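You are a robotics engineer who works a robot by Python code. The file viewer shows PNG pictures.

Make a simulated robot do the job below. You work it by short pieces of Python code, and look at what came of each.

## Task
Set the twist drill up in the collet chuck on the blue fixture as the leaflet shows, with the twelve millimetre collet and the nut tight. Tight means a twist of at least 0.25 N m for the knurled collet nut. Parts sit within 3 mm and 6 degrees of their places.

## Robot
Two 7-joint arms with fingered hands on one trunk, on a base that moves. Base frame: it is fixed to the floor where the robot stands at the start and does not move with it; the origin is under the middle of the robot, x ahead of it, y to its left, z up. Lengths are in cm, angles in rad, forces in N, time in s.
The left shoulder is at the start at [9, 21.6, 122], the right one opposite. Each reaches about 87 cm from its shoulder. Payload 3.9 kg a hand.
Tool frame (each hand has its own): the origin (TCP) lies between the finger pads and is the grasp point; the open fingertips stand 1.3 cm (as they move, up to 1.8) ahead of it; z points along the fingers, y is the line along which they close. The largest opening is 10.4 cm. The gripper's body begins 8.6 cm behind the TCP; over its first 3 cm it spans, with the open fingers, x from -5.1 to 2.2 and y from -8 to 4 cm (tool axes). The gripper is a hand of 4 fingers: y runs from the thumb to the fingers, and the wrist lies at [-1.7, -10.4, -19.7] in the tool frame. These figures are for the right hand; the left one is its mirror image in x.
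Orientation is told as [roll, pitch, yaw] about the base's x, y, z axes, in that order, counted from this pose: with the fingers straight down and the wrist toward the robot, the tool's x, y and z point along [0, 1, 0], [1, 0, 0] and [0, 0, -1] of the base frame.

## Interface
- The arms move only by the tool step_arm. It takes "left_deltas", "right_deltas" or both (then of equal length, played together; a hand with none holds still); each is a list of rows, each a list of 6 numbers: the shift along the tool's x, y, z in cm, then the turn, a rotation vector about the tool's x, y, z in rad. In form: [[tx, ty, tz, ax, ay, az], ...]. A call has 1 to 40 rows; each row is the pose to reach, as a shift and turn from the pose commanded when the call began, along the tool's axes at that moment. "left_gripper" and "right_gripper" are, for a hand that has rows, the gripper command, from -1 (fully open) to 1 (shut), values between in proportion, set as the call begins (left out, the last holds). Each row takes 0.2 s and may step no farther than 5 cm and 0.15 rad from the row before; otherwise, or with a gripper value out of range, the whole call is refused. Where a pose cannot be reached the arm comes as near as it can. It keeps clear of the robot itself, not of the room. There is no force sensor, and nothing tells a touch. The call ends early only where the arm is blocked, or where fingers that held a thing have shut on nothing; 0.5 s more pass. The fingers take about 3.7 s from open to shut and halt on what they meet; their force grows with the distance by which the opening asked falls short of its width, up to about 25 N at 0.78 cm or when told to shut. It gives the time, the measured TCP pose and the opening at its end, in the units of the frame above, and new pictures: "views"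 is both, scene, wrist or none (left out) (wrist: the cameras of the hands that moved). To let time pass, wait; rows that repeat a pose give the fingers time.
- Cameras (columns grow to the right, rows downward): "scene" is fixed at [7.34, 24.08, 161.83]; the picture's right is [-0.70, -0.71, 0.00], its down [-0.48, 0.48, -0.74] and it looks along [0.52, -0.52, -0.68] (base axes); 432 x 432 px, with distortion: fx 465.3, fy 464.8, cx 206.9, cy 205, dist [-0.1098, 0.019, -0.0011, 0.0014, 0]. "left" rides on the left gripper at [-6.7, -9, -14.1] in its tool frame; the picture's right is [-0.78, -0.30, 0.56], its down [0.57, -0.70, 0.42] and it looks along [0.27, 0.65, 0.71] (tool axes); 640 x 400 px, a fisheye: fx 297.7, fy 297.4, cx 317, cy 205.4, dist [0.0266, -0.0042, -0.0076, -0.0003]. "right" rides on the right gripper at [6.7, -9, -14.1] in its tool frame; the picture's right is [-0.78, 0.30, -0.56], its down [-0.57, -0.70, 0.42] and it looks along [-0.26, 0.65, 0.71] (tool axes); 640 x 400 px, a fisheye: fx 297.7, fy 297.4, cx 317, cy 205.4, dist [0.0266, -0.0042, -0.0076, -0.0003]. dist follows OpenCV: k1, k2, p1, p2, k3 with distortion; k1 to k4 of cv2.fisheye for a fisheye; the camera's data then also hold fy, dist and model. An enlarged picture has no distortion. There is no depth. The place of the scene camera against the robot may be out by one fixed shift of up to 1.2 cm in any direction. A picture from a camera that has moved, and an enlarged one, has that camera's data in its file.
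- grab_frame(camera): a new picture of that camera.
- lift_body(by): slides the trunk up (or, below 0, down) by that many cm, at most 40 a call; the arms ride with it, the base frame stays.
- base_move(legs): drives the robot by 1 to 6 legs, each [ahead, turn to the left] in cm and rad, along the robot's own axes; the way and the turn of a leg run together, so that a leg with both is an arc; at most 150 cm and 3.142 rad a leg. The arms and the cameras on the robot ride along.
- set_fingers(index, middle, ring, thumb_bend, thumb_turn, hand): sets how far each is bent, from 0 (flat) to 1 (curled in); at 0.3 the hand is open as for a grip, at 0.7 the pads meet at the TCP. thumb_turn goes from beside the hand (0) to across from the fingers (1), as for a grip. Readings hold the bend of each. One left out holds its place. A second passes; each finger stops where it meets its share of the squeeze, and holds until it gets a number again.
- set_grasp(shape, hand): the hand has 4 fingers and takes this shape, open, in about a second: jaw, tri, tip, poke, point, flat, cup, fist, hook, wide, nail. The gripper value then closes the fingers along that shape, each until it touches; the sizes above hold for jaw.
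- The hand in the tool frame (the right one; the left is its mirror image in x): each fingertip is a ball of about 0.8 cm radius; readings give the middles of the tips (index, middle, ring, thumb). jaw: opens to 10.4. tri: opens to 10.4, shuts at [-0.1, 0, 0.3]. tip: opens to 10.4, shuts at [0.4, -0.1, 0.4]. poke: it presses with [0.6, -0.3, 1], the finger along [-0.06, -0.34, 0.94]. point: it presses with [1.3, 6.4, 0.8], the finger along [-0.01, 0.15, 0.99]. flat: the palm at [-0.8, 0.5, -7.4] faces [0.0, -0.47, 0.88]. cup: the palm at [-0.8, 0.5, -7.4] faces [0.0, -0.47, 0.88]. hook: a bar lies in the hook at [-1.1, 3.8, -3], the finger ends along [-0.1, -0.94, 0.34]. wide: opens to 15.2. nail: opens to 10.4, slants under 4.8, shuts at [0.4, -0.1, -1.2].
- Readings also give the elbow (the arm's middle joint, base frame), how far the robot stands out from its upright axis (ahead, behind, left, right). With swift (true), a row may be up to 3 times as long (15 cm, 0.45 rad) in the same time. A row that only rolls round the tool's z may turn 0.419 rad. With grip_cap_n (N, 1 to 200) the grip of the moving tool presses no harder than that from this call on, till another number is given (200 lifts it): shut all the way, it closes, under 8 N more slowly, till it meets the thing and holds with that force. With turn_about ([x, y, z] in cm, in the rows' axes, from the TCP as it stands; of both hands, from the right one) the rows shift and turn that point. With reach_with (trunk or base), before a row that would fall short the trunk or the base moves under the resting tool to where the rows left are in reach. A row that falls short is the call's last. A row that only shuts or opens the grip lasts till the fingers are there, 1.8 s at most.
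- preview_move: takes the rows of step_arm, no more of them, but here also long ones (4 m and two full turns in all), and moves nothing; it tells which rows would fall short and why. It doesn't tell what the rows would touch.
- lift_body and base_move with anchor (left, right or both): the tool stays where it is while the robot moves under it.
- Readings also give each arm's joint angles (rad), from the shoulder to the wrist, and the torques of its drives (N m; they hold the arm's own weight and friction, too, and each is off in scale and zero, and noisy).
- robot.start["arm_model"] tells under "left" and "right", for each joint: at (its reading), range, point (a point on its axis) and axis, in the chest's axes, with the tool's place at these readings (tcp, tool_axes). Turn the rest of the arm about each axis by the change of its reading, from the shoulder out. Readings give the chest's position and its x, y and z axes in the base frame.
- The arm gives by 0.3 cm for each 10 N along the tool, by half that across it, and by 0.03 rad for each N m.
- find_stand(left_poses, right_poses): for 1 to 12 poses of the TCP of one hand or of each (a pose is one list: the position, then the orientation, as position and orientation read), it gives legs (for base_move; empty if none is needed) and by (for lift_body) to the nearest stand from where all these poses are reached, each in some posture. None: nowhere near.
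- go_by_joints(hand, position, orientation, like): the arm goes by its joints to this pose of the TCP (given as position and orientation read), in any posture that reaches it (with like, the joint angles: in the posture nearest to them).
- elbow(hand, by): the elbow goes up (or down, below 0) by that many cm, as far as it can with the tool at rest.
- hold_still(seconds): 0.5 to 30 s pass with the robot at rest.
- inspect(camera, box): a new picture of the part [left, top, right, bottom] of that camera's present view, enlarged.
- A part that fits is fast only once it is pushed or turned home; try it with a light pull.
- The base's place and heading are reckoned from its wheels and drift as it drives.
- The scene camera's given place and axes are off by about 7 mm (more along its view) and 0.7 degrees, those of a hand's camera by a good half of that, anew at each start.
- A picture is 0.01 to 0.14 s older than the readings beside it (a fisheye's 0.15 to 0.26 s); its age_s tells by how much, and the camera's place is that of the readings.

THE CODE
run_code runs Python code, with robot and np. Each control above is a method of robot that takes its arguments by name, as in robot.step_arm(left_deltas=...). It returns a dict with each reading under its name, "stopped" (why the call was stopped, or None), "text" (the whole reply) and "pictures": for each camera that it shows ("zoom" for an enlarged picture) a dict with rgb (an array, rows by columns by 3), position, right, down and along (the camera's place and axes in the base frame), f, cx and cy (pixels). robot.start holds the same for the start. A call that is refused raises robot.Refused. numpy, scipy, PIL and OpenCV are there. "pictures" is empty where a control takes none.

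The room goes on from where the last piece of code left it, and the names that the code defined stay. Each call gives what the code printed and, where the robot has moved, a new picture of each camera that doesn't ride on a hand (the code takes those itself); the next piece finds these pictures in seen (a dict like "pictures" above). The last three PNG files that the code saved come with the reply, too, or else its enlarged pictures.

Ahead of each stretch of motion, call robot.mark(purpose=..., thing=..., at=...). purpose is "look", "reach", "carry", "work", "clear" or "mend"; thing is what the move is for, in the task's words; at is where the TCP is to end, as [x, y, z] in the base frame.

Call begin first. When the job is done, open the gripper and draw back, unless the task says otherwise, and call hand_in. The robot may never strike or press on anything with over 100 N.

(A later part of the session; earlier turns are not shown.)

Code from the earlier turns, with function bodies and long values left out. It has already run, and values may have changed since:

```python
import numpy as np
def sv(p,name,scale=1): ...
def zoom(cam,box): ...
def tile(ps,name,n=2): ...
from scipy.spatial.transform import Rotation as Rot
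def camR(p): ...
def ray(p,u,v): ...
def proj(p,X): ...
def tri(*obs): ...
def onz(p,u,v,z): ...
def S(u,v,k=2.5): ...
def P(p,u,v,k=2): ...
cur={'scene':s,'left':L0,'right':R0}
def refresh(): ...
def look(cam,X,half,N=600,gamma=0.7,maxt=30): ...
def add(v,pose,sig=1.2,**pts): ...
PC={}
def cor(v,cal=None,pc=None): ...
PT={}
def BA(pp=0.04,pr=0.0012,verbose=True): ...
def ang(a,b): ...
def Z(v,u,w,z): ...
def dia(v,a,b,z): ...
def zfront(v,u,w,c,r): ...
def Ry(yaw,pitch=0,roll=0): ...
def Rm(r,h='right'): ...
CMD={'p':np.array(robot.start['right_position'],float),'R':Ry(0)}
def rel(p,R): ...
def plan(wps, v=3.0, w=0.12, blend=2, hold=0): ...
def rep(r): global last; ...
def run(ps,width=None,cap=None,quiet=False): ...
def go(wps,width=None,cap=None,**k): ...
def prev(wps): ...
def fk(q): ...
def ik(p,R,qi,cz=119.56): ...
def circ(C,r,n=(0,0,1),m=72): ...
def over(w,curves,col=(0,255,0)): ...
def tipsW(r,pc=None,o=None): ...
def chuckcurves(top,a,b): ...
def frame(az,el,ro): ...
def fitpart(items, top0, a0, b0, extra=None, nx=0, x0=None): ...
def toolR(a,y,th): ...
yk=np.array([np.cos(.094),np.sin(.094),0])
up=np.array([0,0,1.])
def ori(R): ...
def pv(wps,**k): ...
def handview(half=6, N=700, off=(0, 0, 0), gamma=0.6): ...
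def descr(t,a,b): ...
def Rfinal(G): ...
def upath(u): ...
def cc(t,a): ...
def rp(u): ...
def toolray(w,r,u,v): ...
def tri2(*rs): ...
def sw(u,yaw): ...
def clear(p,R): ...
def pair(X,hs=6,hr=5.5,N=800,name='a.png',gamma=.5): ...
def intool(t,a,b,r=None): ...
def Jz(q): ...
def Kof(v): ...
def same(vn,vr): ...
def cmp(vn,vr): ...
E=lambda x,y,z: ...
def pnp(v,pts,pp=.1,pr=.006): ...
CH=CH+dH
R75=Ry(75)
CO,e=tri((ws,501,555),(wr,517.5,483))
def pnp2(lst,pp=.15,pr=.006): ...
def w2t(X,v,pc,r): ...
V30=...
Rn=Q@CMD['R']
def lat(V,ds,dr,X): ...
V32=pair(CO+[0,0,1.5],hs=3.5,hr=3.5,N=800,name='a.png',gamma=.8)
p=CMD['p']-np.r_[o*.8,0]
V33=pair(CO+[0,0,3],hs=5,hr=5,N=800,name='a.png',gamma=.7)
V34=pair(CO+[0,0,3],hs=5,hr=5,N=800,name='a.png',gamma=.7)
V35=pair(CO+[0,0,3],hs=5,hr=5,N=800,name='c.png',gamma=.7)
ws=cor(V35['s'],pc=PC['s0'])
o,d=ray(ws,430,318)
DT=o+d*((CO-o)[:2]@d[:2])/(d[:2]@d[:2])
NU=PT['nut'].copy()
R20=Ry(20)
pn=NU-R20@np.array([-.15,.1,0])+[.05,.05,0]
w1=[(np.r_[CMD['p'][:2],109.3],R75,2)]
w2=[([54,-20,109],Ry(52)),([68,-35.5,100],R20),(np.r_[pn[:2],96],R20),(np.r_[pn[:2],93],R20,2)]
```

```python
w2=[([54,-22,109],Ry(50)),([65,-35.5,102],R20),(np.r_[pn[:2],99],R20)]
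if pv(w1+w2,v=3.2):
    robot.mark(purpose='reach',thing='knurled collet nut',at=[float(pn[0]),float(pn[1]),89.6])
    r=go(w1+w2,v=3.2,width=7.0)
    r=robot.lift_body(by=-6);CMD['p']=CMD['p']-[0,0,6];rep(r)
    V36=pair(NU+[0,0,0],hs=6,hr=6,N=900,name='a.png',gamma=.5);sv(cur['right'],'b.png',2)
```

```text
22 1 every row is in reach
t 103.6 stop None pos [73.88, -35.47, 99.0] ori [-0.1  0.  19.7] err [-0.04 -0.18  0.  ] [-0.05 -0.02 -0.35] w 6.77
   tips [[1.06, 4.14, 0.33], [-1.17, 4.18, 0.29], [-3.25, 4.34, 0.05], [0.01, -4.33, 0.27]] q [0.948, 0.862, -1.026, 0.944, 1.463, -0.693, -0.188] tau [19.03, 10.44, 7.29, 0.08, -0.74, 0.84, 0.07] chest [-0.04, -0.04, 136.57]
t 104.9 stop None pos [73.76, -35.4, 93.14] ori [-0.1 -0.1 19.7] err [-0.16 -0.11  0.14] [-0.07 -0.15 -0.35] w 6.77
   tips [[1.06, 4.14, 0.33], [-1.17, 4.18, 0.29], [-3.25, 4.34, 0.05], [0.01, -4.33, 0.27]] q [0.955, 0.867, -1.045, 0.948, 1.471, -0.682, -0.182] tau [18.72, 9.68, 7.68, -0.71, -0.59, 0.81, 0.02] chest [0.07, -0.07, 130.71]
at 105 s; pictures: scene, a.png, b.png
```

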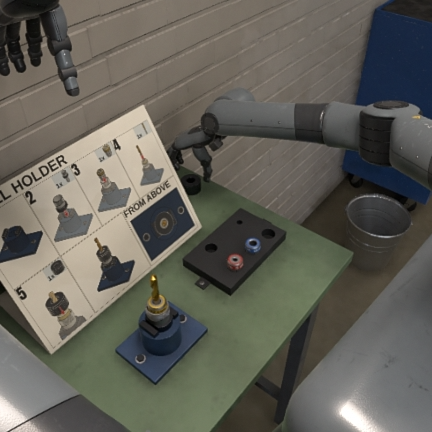

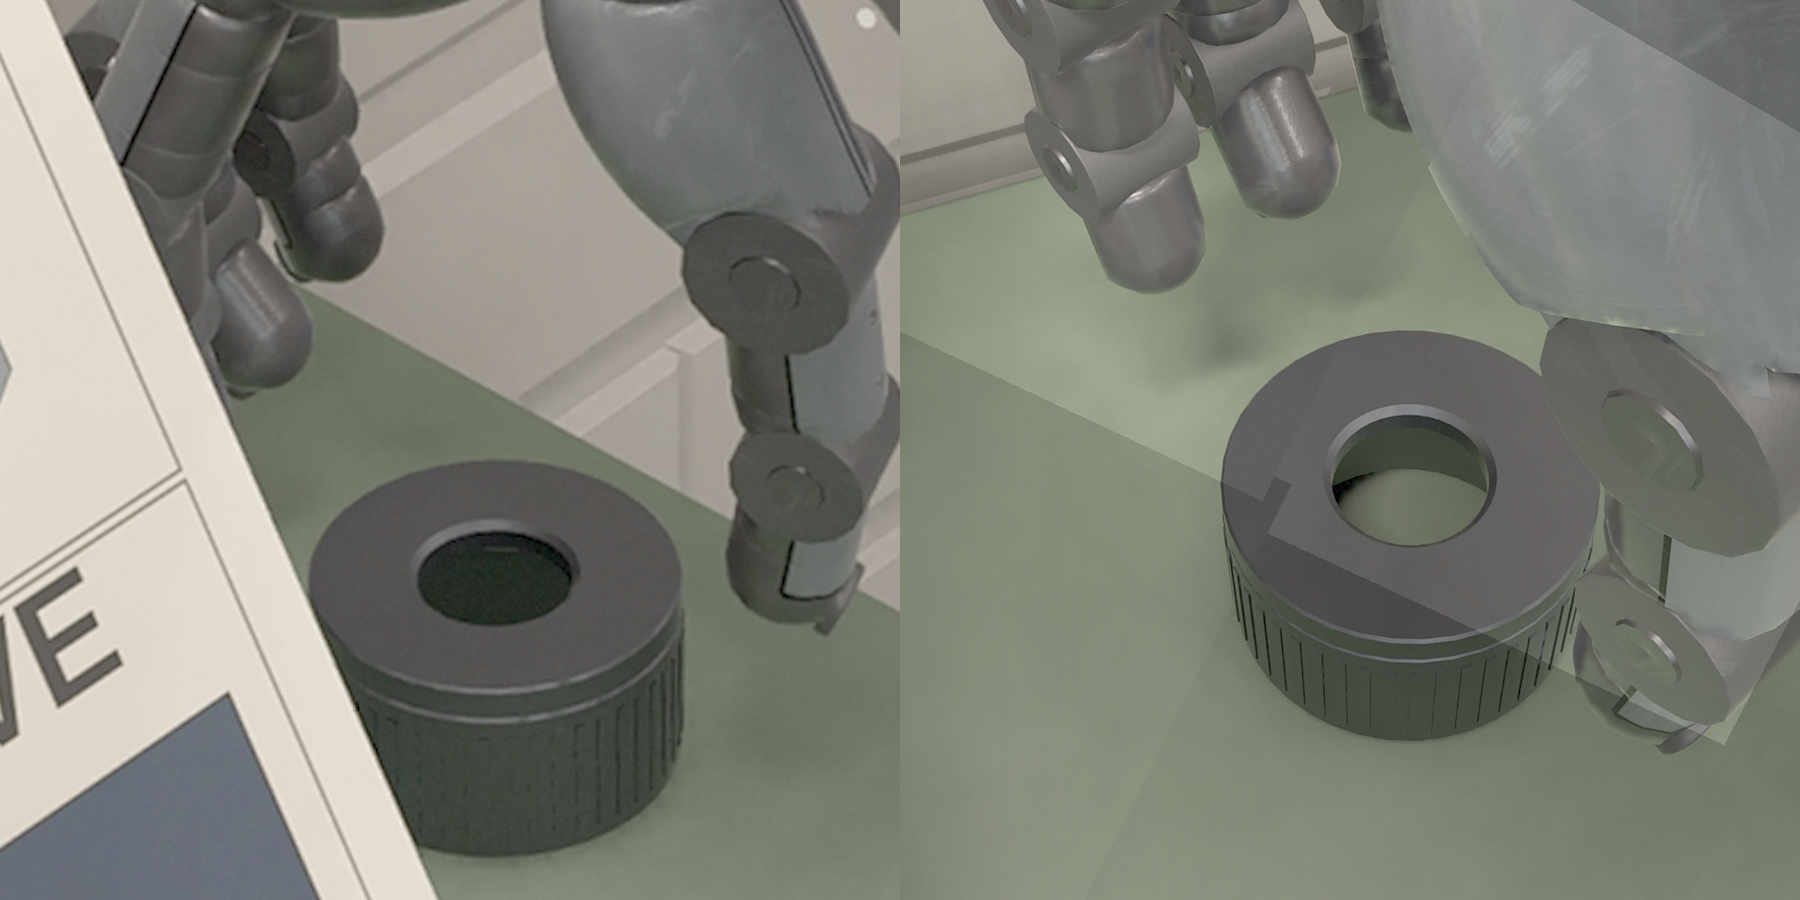

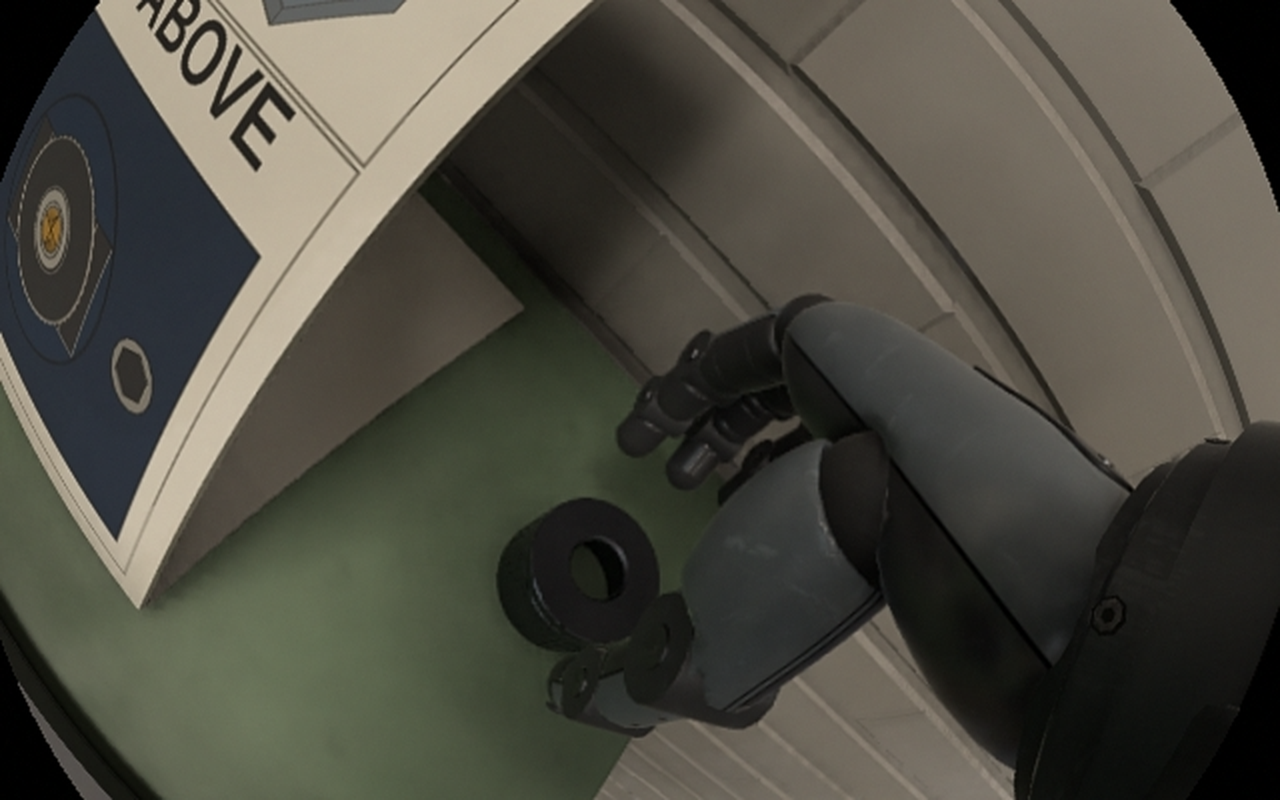

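```python
wr=cor(V36['r']);ws=cor(V36['s'],pc=PC['s0']);R=Rm(last)
X1=onz(wr,512.5,473,NU[2]);X2,e=tri((wr,512.5,473),(ws,495,573));print(X1,X2,e,np.linalg.norm(onz(wr,322,485,NU[2]-.05)-onz(wr,703,485,NU[2]-.05)))
nt=R.T@(X1-last['right_position']);print(nt,R.T@(X2-last['right_position']))
p=CMD['p']+CMD['R']@(nt-np.array([-.15,.08,-.95]));print(p)
r=go([(p,R20)],v=1.5)
V37=pair(NU+[0,0,-1],hs=5,hr=5,N=700,name='a.png',gamma=.5)
r=run([(CMD['p'],CMD['R'])]*3,width=3.9,cap=8)
V38=pair(NU+[0,0,-1],hs=5,hr=5,N=700,name='b.png',gamma=.5)
robot.mark(purpose='carry',thing='knurled collet nut',at=[float(CO[0]),float(CO[1]),100.8])
r=go([(CMD['p']+[0,0,.7],CMD['R'])],v=.35,hold=1)
V39=pair(NU+[0,0,-.3],hs=5,hr=5,N=700,name='c.png',gamma=.5)
```

```text
[ 73.85321598 -35.65820504  90.68644968] [ 74.13 -35.68  90.46] [0.12, 0.12] 5.030484460836398
[-0.26960677 -0.00395889  2.45409143] [-0.38276434  0.2489191   2.68127409]
[ 73.87710942 -35.42955921  89.59590857]
t 106.3 stop None pos [73.8, -35.51, 89.74] ori [-0.1 -0.1 19.7] err [-0.08 -0.08  0.14] [-0.07 -0.15 -0.35] w 6.77
   tips [[1.06, 4.14, 0.33], [-1.17, 4.18, 0.29], [-3.25, 4.34, 0.05], [0.01, -4.33, 0.27]] q [0.937, 0.782, -1.028, 0.817, 1.501, -0.648, -0.283] tau [19.88, 9.63, 6.98, -0.29, -0.55, 0.6, 0.01] chest [0.08, -0.05, 130.71]
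t 107.8 stop None pos [73.82, -35.48, 89.77] ori [-0.1 -0.1 19.7] err [-0.06 -0.05  0.17] [-0.07 -0.15 -0.35] w 4.35
   tips [[0.95, 2.99, 0.43], [-1.11, 3.09, 0.41], [-3.21, 2.58, 0.11], [-0.03, -2.84, 0.29]] q [0.939, 0.782, -1.028, 0.819, 1.501, -0.648, -0.281] tau [19.48, 10.03, 6.51, -0.34, -0.66, 0.65, 0.03] chest [0.09, -0.04, 130.71]
t 109.3 stop None pos [73.82, -35.47, 90.47] ori [-0.1 -0.1 19.7] err [-0.06 -0.04  0.17] [-0.07 -0.15 -0.35] w 4.29
   tips [[0.95, 2.99, 0.43], [-1.11, 3.09, 0.41], [-3.21, 2.58, 0.11], [-0.03, -2.84, 0.29]] q [0.942, 0.798, -1.028, 0.84, 1.492, -0.658, -0.264] tau [21.02, 9.96, 7.51, -0.3, -0.61, 0.82, 0.04] chest [0.16, -0.08, 130.69]
at 109 s; pictures: scene, a.png, b.png, c.png
```

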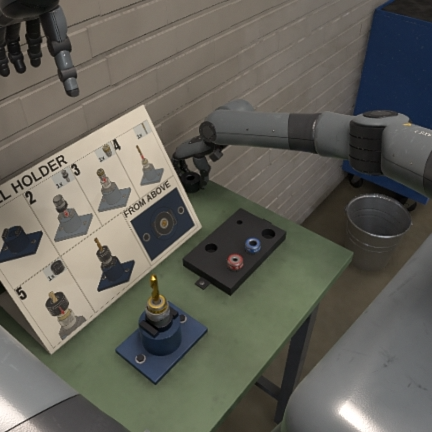

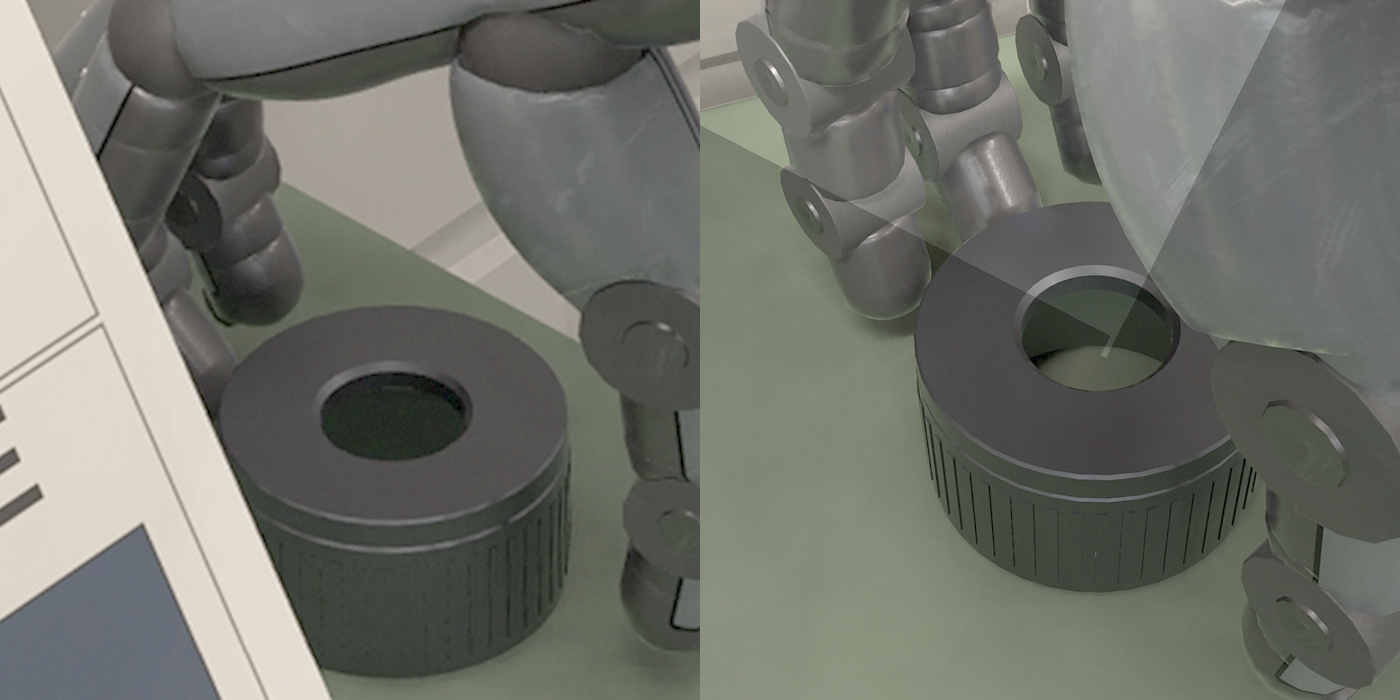

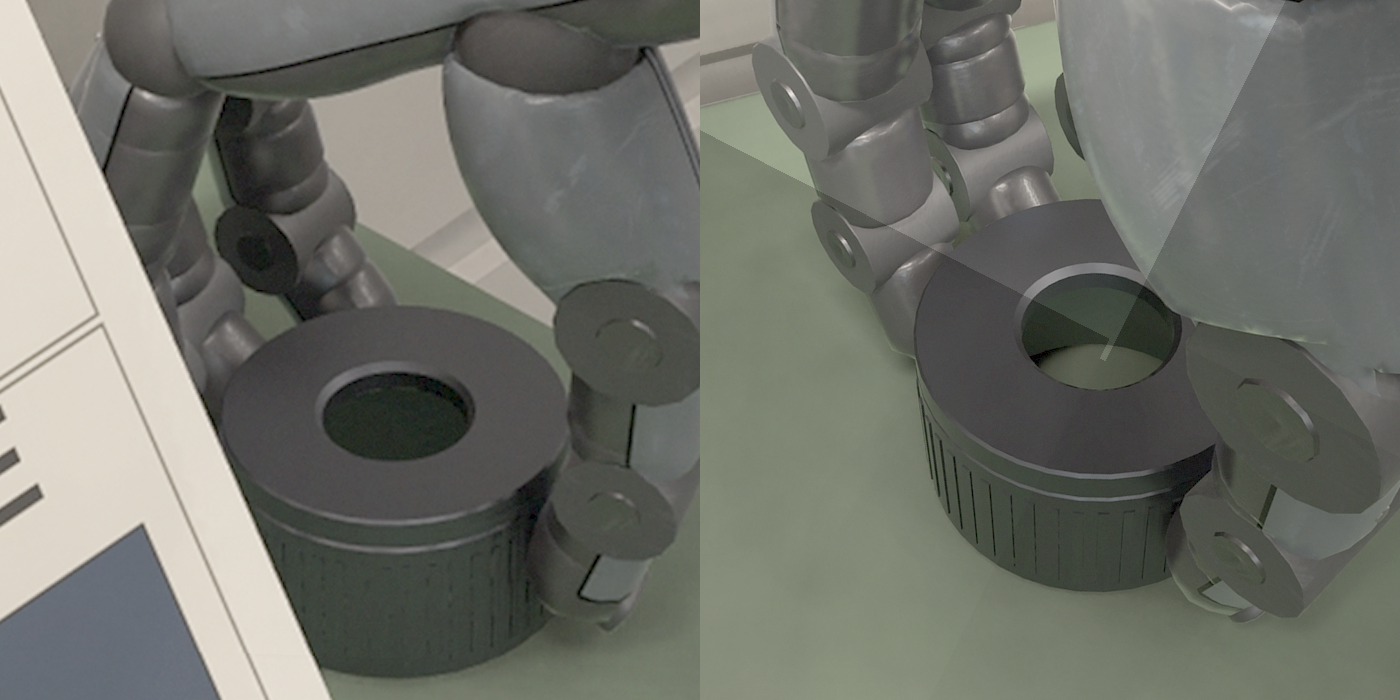

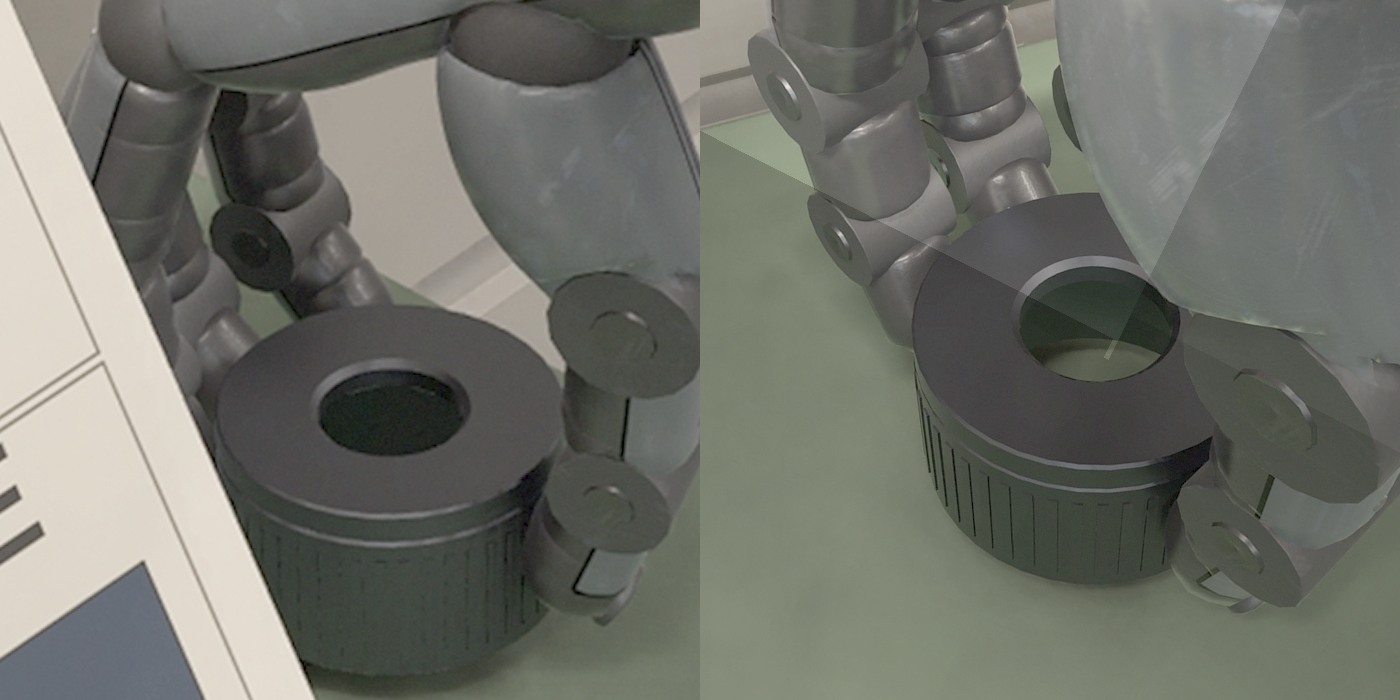

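```python
R90=Ry(90);gn=np.array([-.15,.15,0]);pc_=np.r_[CH[:2],0]-R90@gn
wps=[(CMD['p']+[0,0,3],R20,1),([64,-35,99],Ry(24)),([53,-22,108],Ry(55)),([46.8,-6,110.3],Ry(86)),(np.r_[pc_[:2],110.3],R90,1.5),(np.r_[pc_[:2],106.8],R90,1)]
if pv(wps,v=2.1,w=.1,blend=3):
    r=go(wps,v=2.1,w=.1,blend=3,width=3.6,cap=14)
    V40=pair(CO+[0,0,4.5],hs=7,hr=7,N=900,name='a.png',gamma=.55);sv(cmp(V40['r'],V39['r']),'b.png')
```

```text
36 1 every row is in reach
t 116.9 stop None pos [46.07, -2.19, 106.68] ori [-0.1  0.1 89.8] err [ 0.05 -0.19 -0.12] [-0.06 -0.11 -0.22] w 4.24
   tips [[0.94, 3.0, 0.38], [-1.11, 3.09, 0.41], [-3.22, 2.33, 0.04], [-0.03, -2.84, 0.29]] q [1.007, 1.054, -1.016, 2.162, 1.611, -1.009, -0.356] tau [14.32, 5.27, 10.46, 0.29, -0.62, 0.95, 0.11] chest [0.15, -0.06, 130.65]
at 117 s; pictures: scene, a.png, b.png
```

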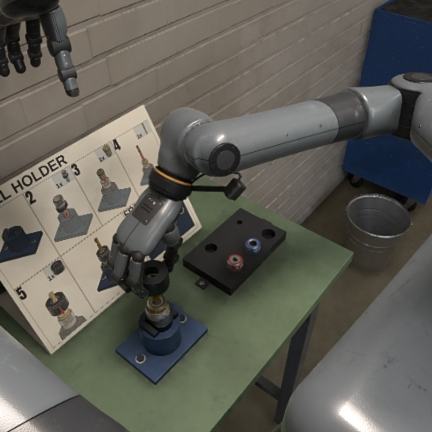

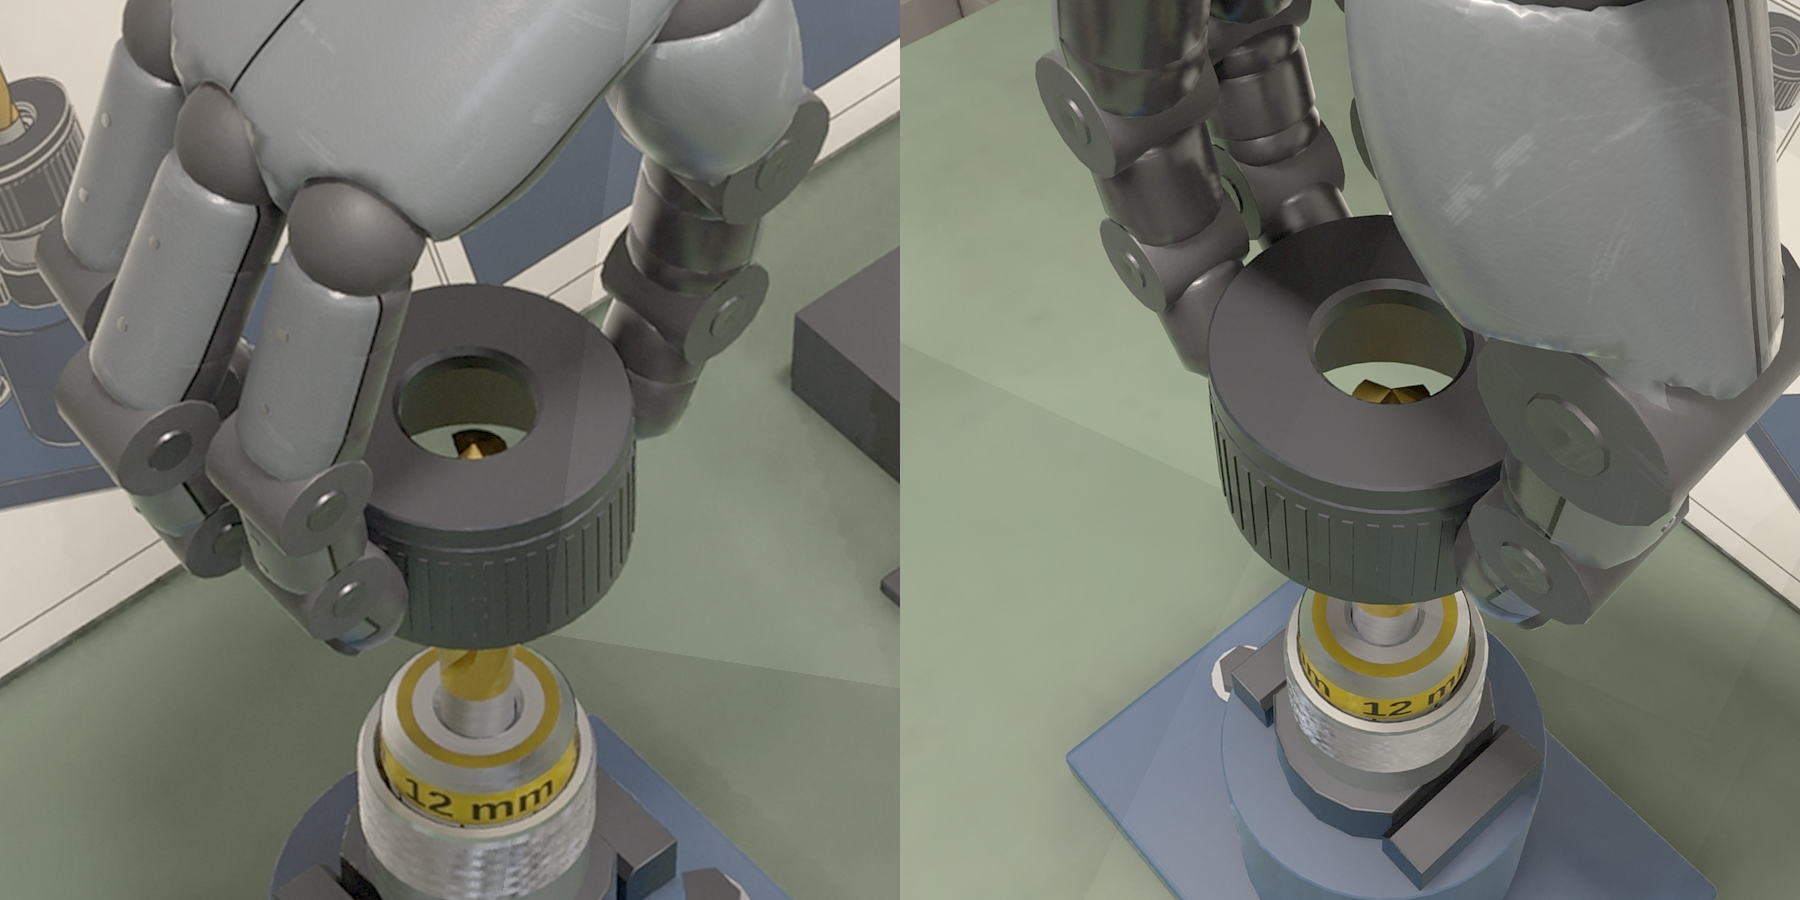

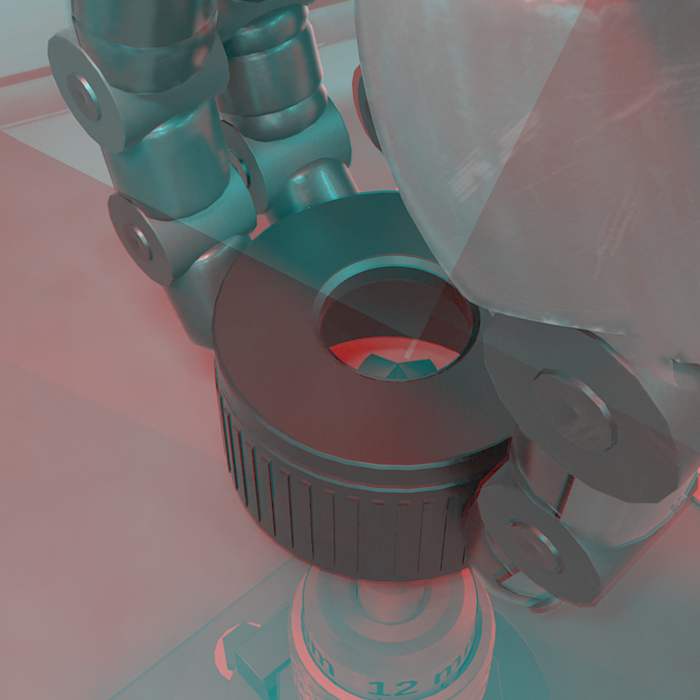

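```python
x=pnp2([(V40['r'],dict(kLn=(331,672),kRn=(523,871),kRf=(641,757),CO=(485,611)))])
wr=cor(V40['r'],pc=x);ws=cor(V40['s'],pc=PC['s0'])
it=[(ws,'circ',lambda e:(0,e[0]),[(391,403),(543,403),(467,345),(467,460)]),(ws,'circ',lambda e:(0,e[1]),[(470,283),(580,315),(632,405),(468,528),(570,500)]),(ws,'circ',lambda e:(e[2],2.5),[(475,649),(410,640),(570,622)]),
(wr,'circ',lambda e:(0,e[0]),[(408,341),(574,341),(491,278),(491,404)]),(wr,'circ',lambda e:(0,e[1]),[(310,350),(480,215),(370,249),(490,487),(380,460),(590,465)]),(wr,'circ',lambda e:(e[2],2.5),[(490,604),(390,577),(550,594)])]
tn,an_,_=fitpart(it,CO+[0,0,7.5],up,-yk,x0=[1.14,2.48,2.9],extra=lambda t,a,b,e:[(e[1]-2.48)/.03])
print((tn-CH).round(2),an_.round(3),(tn-2.9*an_-CH).round(2),'tool',w2t(tn,V40['r'],x,last).round(2))
```

```text
pnp [-0.3 -0.2 -1.   0.5  1.  -0.5  0.3  0.1 -0.2  0.   0.9  0.6 -0.  -0.3]
res [ 0.8 -0.6  0.8 -0.2 -0.8 -1.   0.2 -0.4  0.1 -0.4 -0.5 -0.6 -0.4 -0.4  0.8 -0.2  0.3  0.2 -0.3  0.4  2.1 -0.5  0.8  0.8  0.5 -0.   0.  -0.   0.
  0.  -0.  -0.3] x [1.15 2.47 2.85]
[-0.    0.06  8.62] [0.016 0.01  1.   ] [-0.05  0.04  5.72] tool [-0.11  0.37 -0.87]
at 117 s; pictures: none, as the robot has not moved
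```

```python
Q=Rot.from_rotvec(.75*np.cross(an_,up)).as_matrix();bn=tn-2.85*an_
p=CH+[0,0,.35]+Q@(CMD['p']-bn);Rn=Q@CMD['R']
r=go([(p,Rn)],v=1.0)
V41=pair(CO+[0,0,0],hs=5,hr=5,N=900,name='a.png',gamma=.5)
```

```text
t 118.8 stop None pos [46.12, -2.03, 101.37] ori [-0.8 -0.3 89.7] err [ 0.07  0.02 -0.  ] [-0.15 -0.11 -0.28] w 4.16
   tips [[0.94, 3.0, 0.38], [-1.08, 3.03, 0.38], [-3.22, 2.33, 0.04], [0.08, -2.85, 0.26]] q [0.929, 1.016, -1.087, 2.124, 1.496, -0.93, -0.396] tau [14.42, 4.88, 10.48, 0.9, -0.65, 0.91, 0.03] chest [0.16, -0.05, 130.65]
at 119 s; pictures: scene, a.png
```

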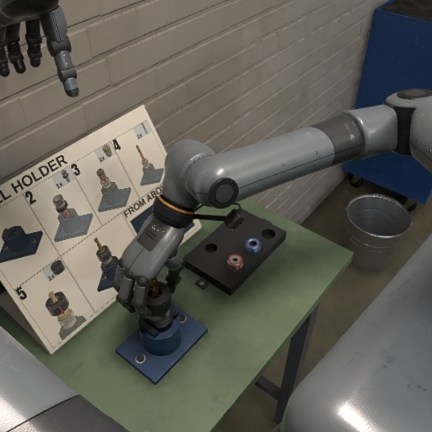

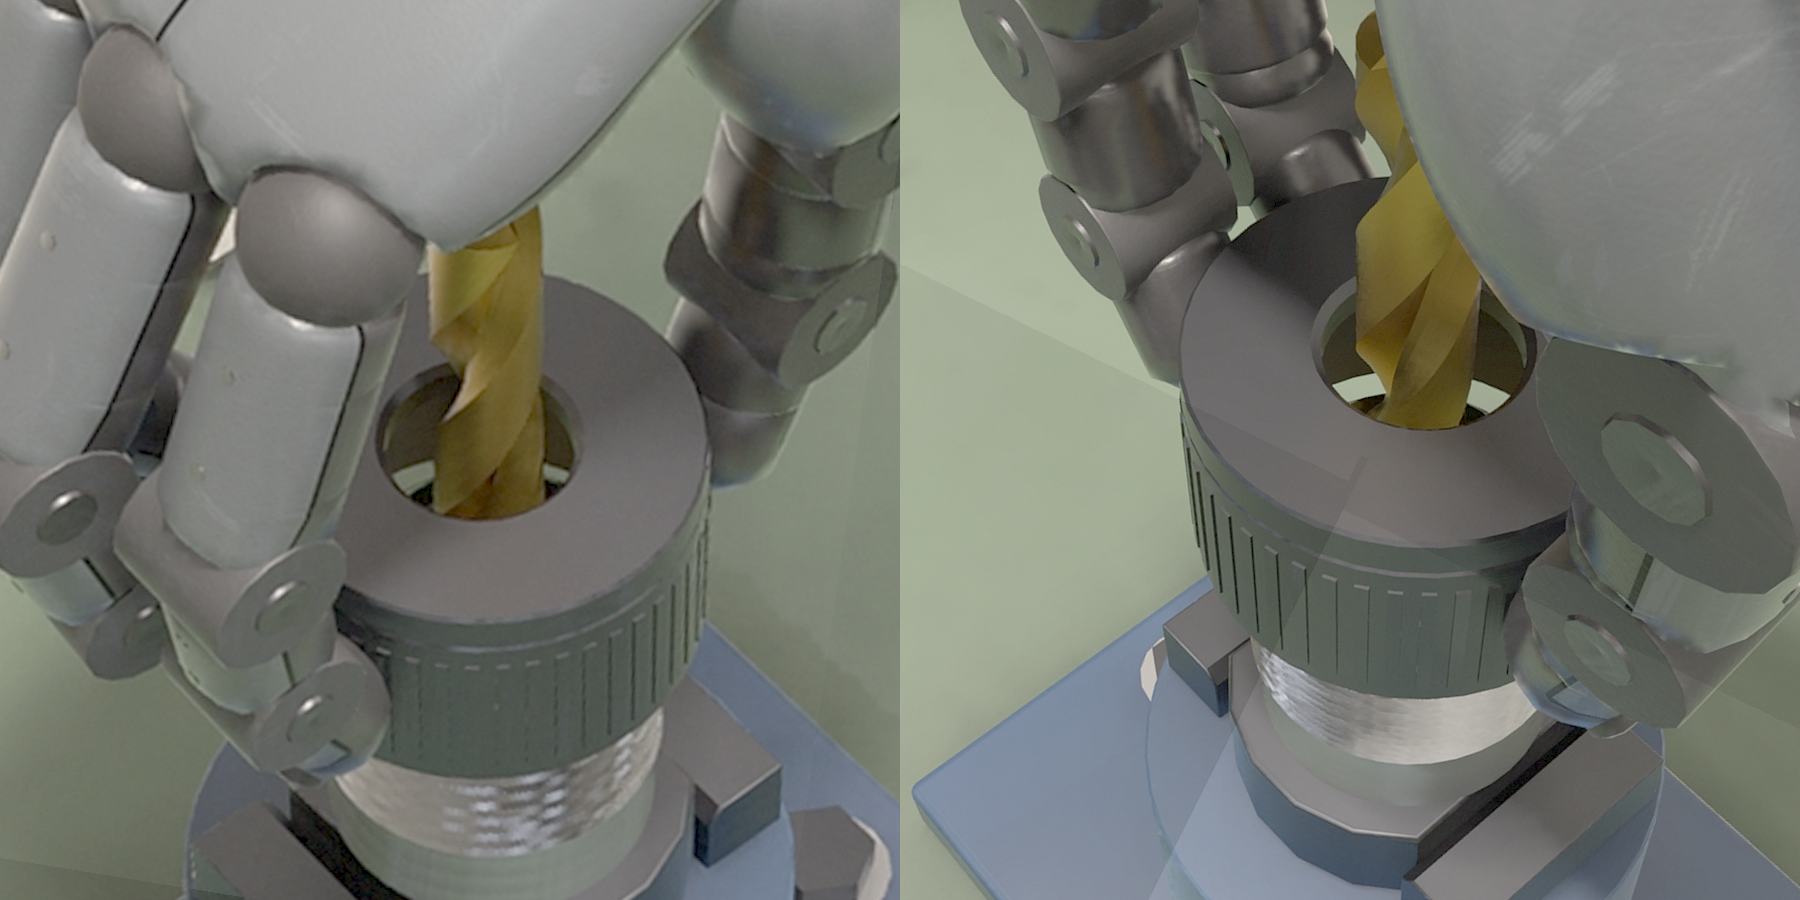

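```python
o=lat(V41,-9,6,CO+[0,0,2]);print(o);p=CMD['p']-np.r_[o*.8,0]
tau0=np.array(last['right_joint torques']);SIG=np.array([.45,.45,.35,.35,.08,.08,.03])
def force(r,t0):
    J=Jz(r['right_joint angles']);F=np.linalg.lstsq(J/SIG[:,None],(np.array(r['right_joint torques'])-t0)/SIG,rcond=None)[0];print('force by hand',F.round(1));return F
r=go([(p-[0,0,.2],Rn),(p-[0,0,.9],Rn)],v=.25);F=force(r,tau0)
V42=pair(CO+[0,0,0],hs=5,hr=5,N=900,name='a.png',gamma=.5);sv(cmp(V42['r'],V41['r']),'b.png')
```

```text
[0.10920313 0.04471156]
t 120.7 stop None pos [45.89, -2.2, 100.39] ori [-0.8 -0.3 89.6] err [-0.07 -0.11 -0.08] [-0.15 -0.11 -0.39] w 4.18
   tips [[0.94, 3.0, 0.38], [-1.11, 3.1, 0.4], [-3.22, 2.33, 0.04], [0.01, -3.02, 0.29]] q [0.913, 1.014, -1.096, 2.126, 1.477, -0.918, -0.4] tau [14.37, 5.43, 9.81, 1.53, -0.35, 0.69, 0.1] chest [0.17, -0.05, 130.65]
force by hand [-1.9 -0.9  0.7]
at 121 s; pictures: scene, a.png, b.png
```

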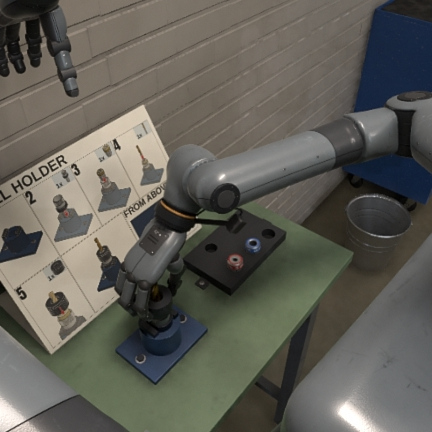

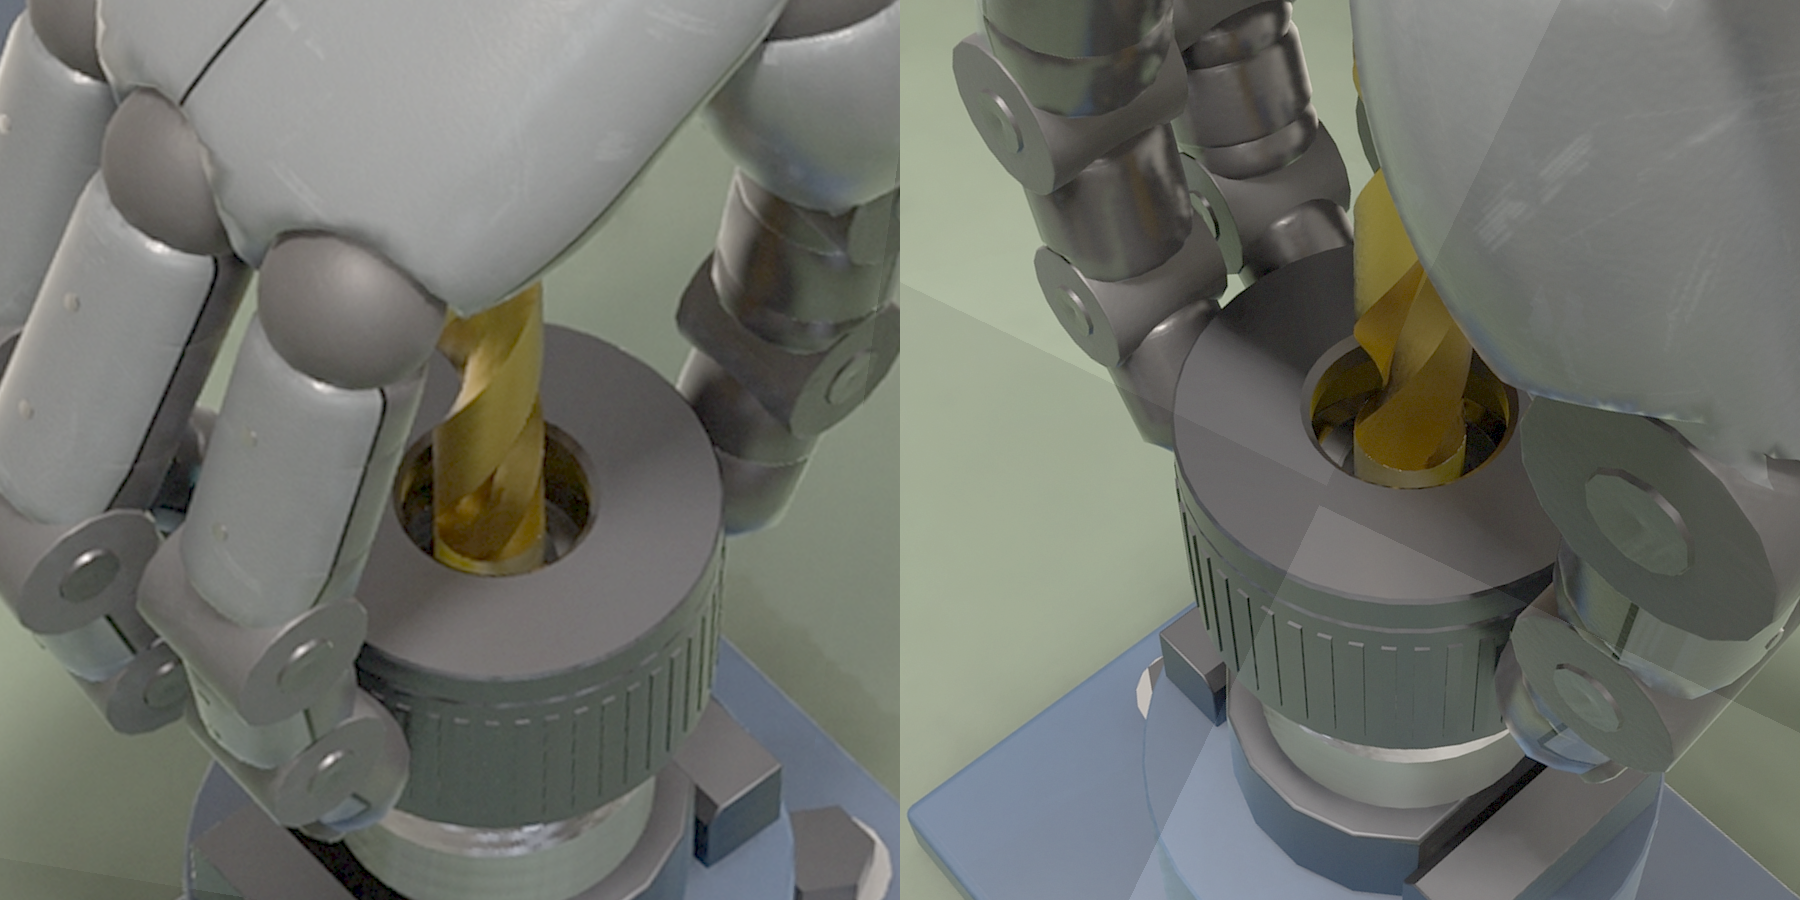

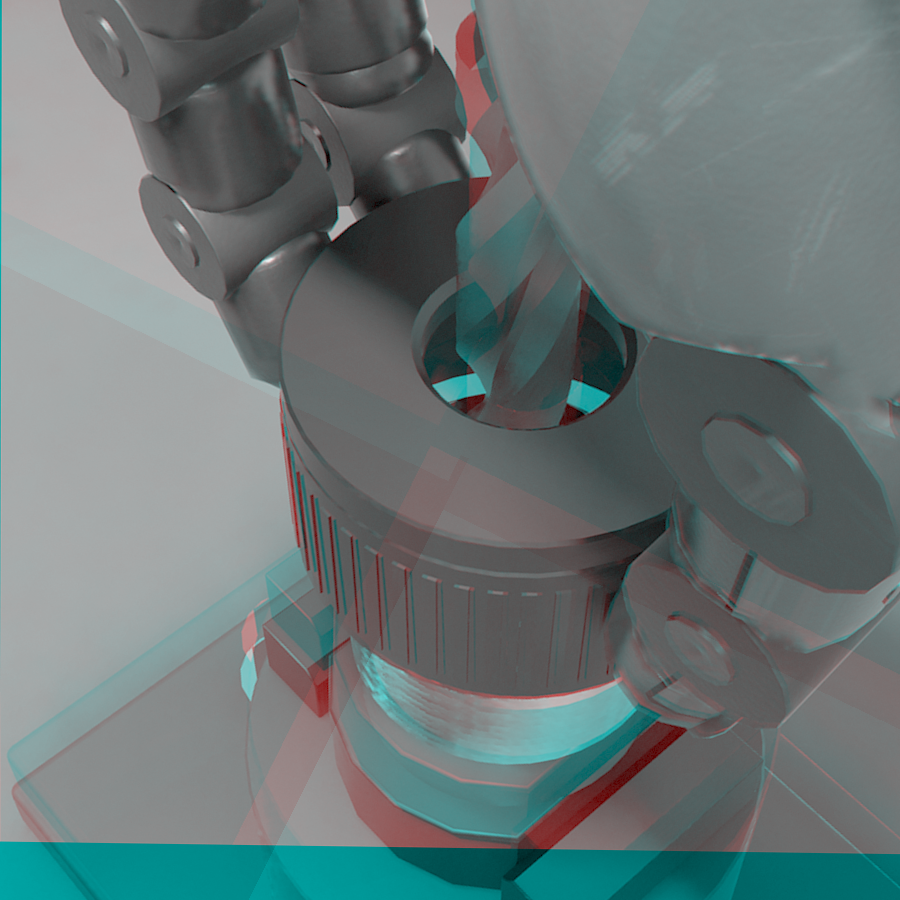

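```python
r=go([(CMD['p']+[.03,.03,-.4],Rn)],v=.2);F=force(r,tau0)
V43=pair(CO+[0,0,0],hs=5,hr=5,N=900,name='a.png',gamma=.5);sv(cmp(V43['r'],V41['r']),'b.png')
```

```text
t 122.0 stop None pos [45.97, -2.16, 100.27] ori [-0.9 -0.3 89.6] err [-0.02 -0.1   0.2 ] [-0.15 -0.23 -0.39] w 4.18
   tips [[0.94, 3.0, 0.38], [-1.11, 3.1, 0.4], [-3.22, 2.33, 0.04], [-0.14, -2.95, 0.36]] q [0.911, 1.007, -1.101, 2.119, 1.471, -0.916, -0.403] tau [12.37, 4.48, 7.26, 0.58, -0.27, 0.24, 0.04] chest [-0.1, -0.01, 130.54]
force by hand [-1.5  0.2 -6.2]
at 122 s; pictures: scene, a.png, b.png
```

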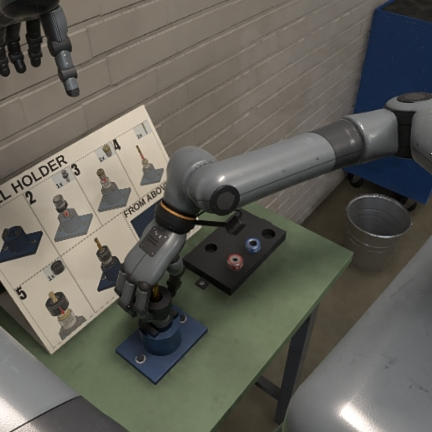

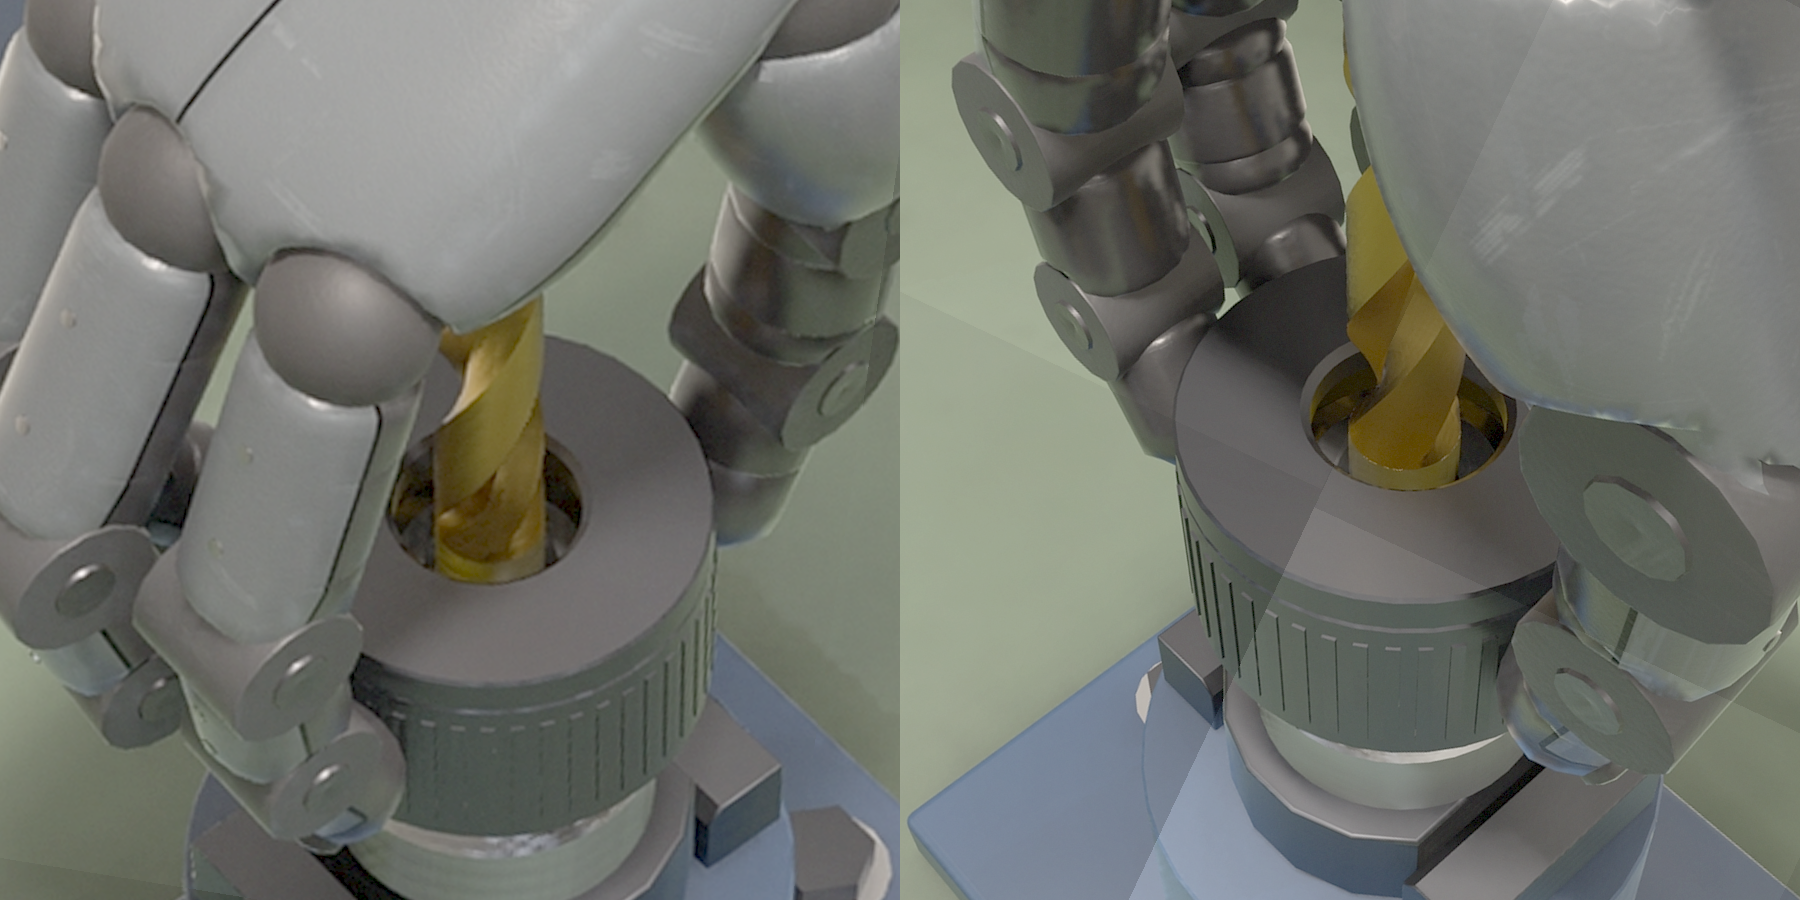

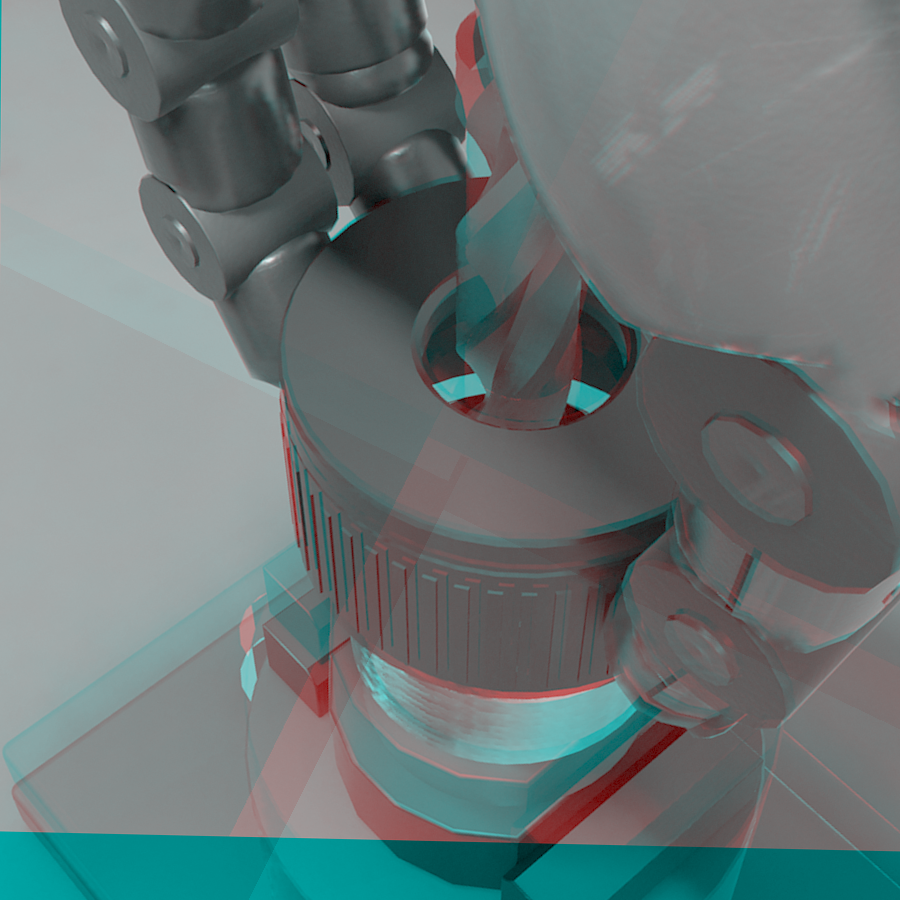

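```python
AXC=CMD['p']+CMD['R']@np.array([-.14,.2,.3]);AXC[2]=0
P90,RR90=CMD['p'].copy(),CMD['R'].copy();YAW=[90.]
def npose(yaw,z):
    Q=Rot.from_euler('z',yaw-90,degrees=True).as_matrix();p=AXC+Q@(P90-AXC);p[2]=z;return p,Q@RR90
def stroke(y1,z1):
    y0=YAW[0];z0=CMD['p'][2];n=max(2,int(abs(y1-y0)/8));return [npose(y0+(y1-y0)*u,z0+(z1-z0)*u) for u in np.linspace(0,1,n+1)[1:]]
z=CMD['p'][2];print(z)
pv(stroke(-20,z)+[npose(y,z) for y in range(-10,161,10)],w=.14)
wps=stroke(-15,z-.04)
if pv(wps,w=.12):
    robot.mark(purpose='work',thing='knurled collet nut',at=list(map(float,wps[-1][0])))
    r=go(wps,w=.12);YAW[0]=-15
    V44=pair(CO+[0,0,0],hs=5,hr=5,N=900,name='a.png',gamma=.5);sv(cmp(V44['r'],V43['r']),'b.png')
```

```text
100.07255950543863
39 1 every row is in reach
18 1 every row is in reach
t 125.9 stop None pos [45.86, -1.7, 100.25] ori [ -0.4  -0.5 -14.8] err [-0.11 -0.04  0.22] [ 0.27 -0.09  0.16] w 4.29
   tips [[0.99, 3.06, 0.39], [-1.07, 3.1, 0.23], [-3.22, 2.33, 0.04], [0.17, -2.82, 0.34]] q [0.635, 0.543, -1.154, 2.159, 0.14, -1.864, 1.593] tau [8.99, -0.42, 4.6, 3.03, -0.33, 0.29, 0.07] chest [0.02, -0.04, 130.72]
at 126 s; pictures: scene, a.png, b.png
```

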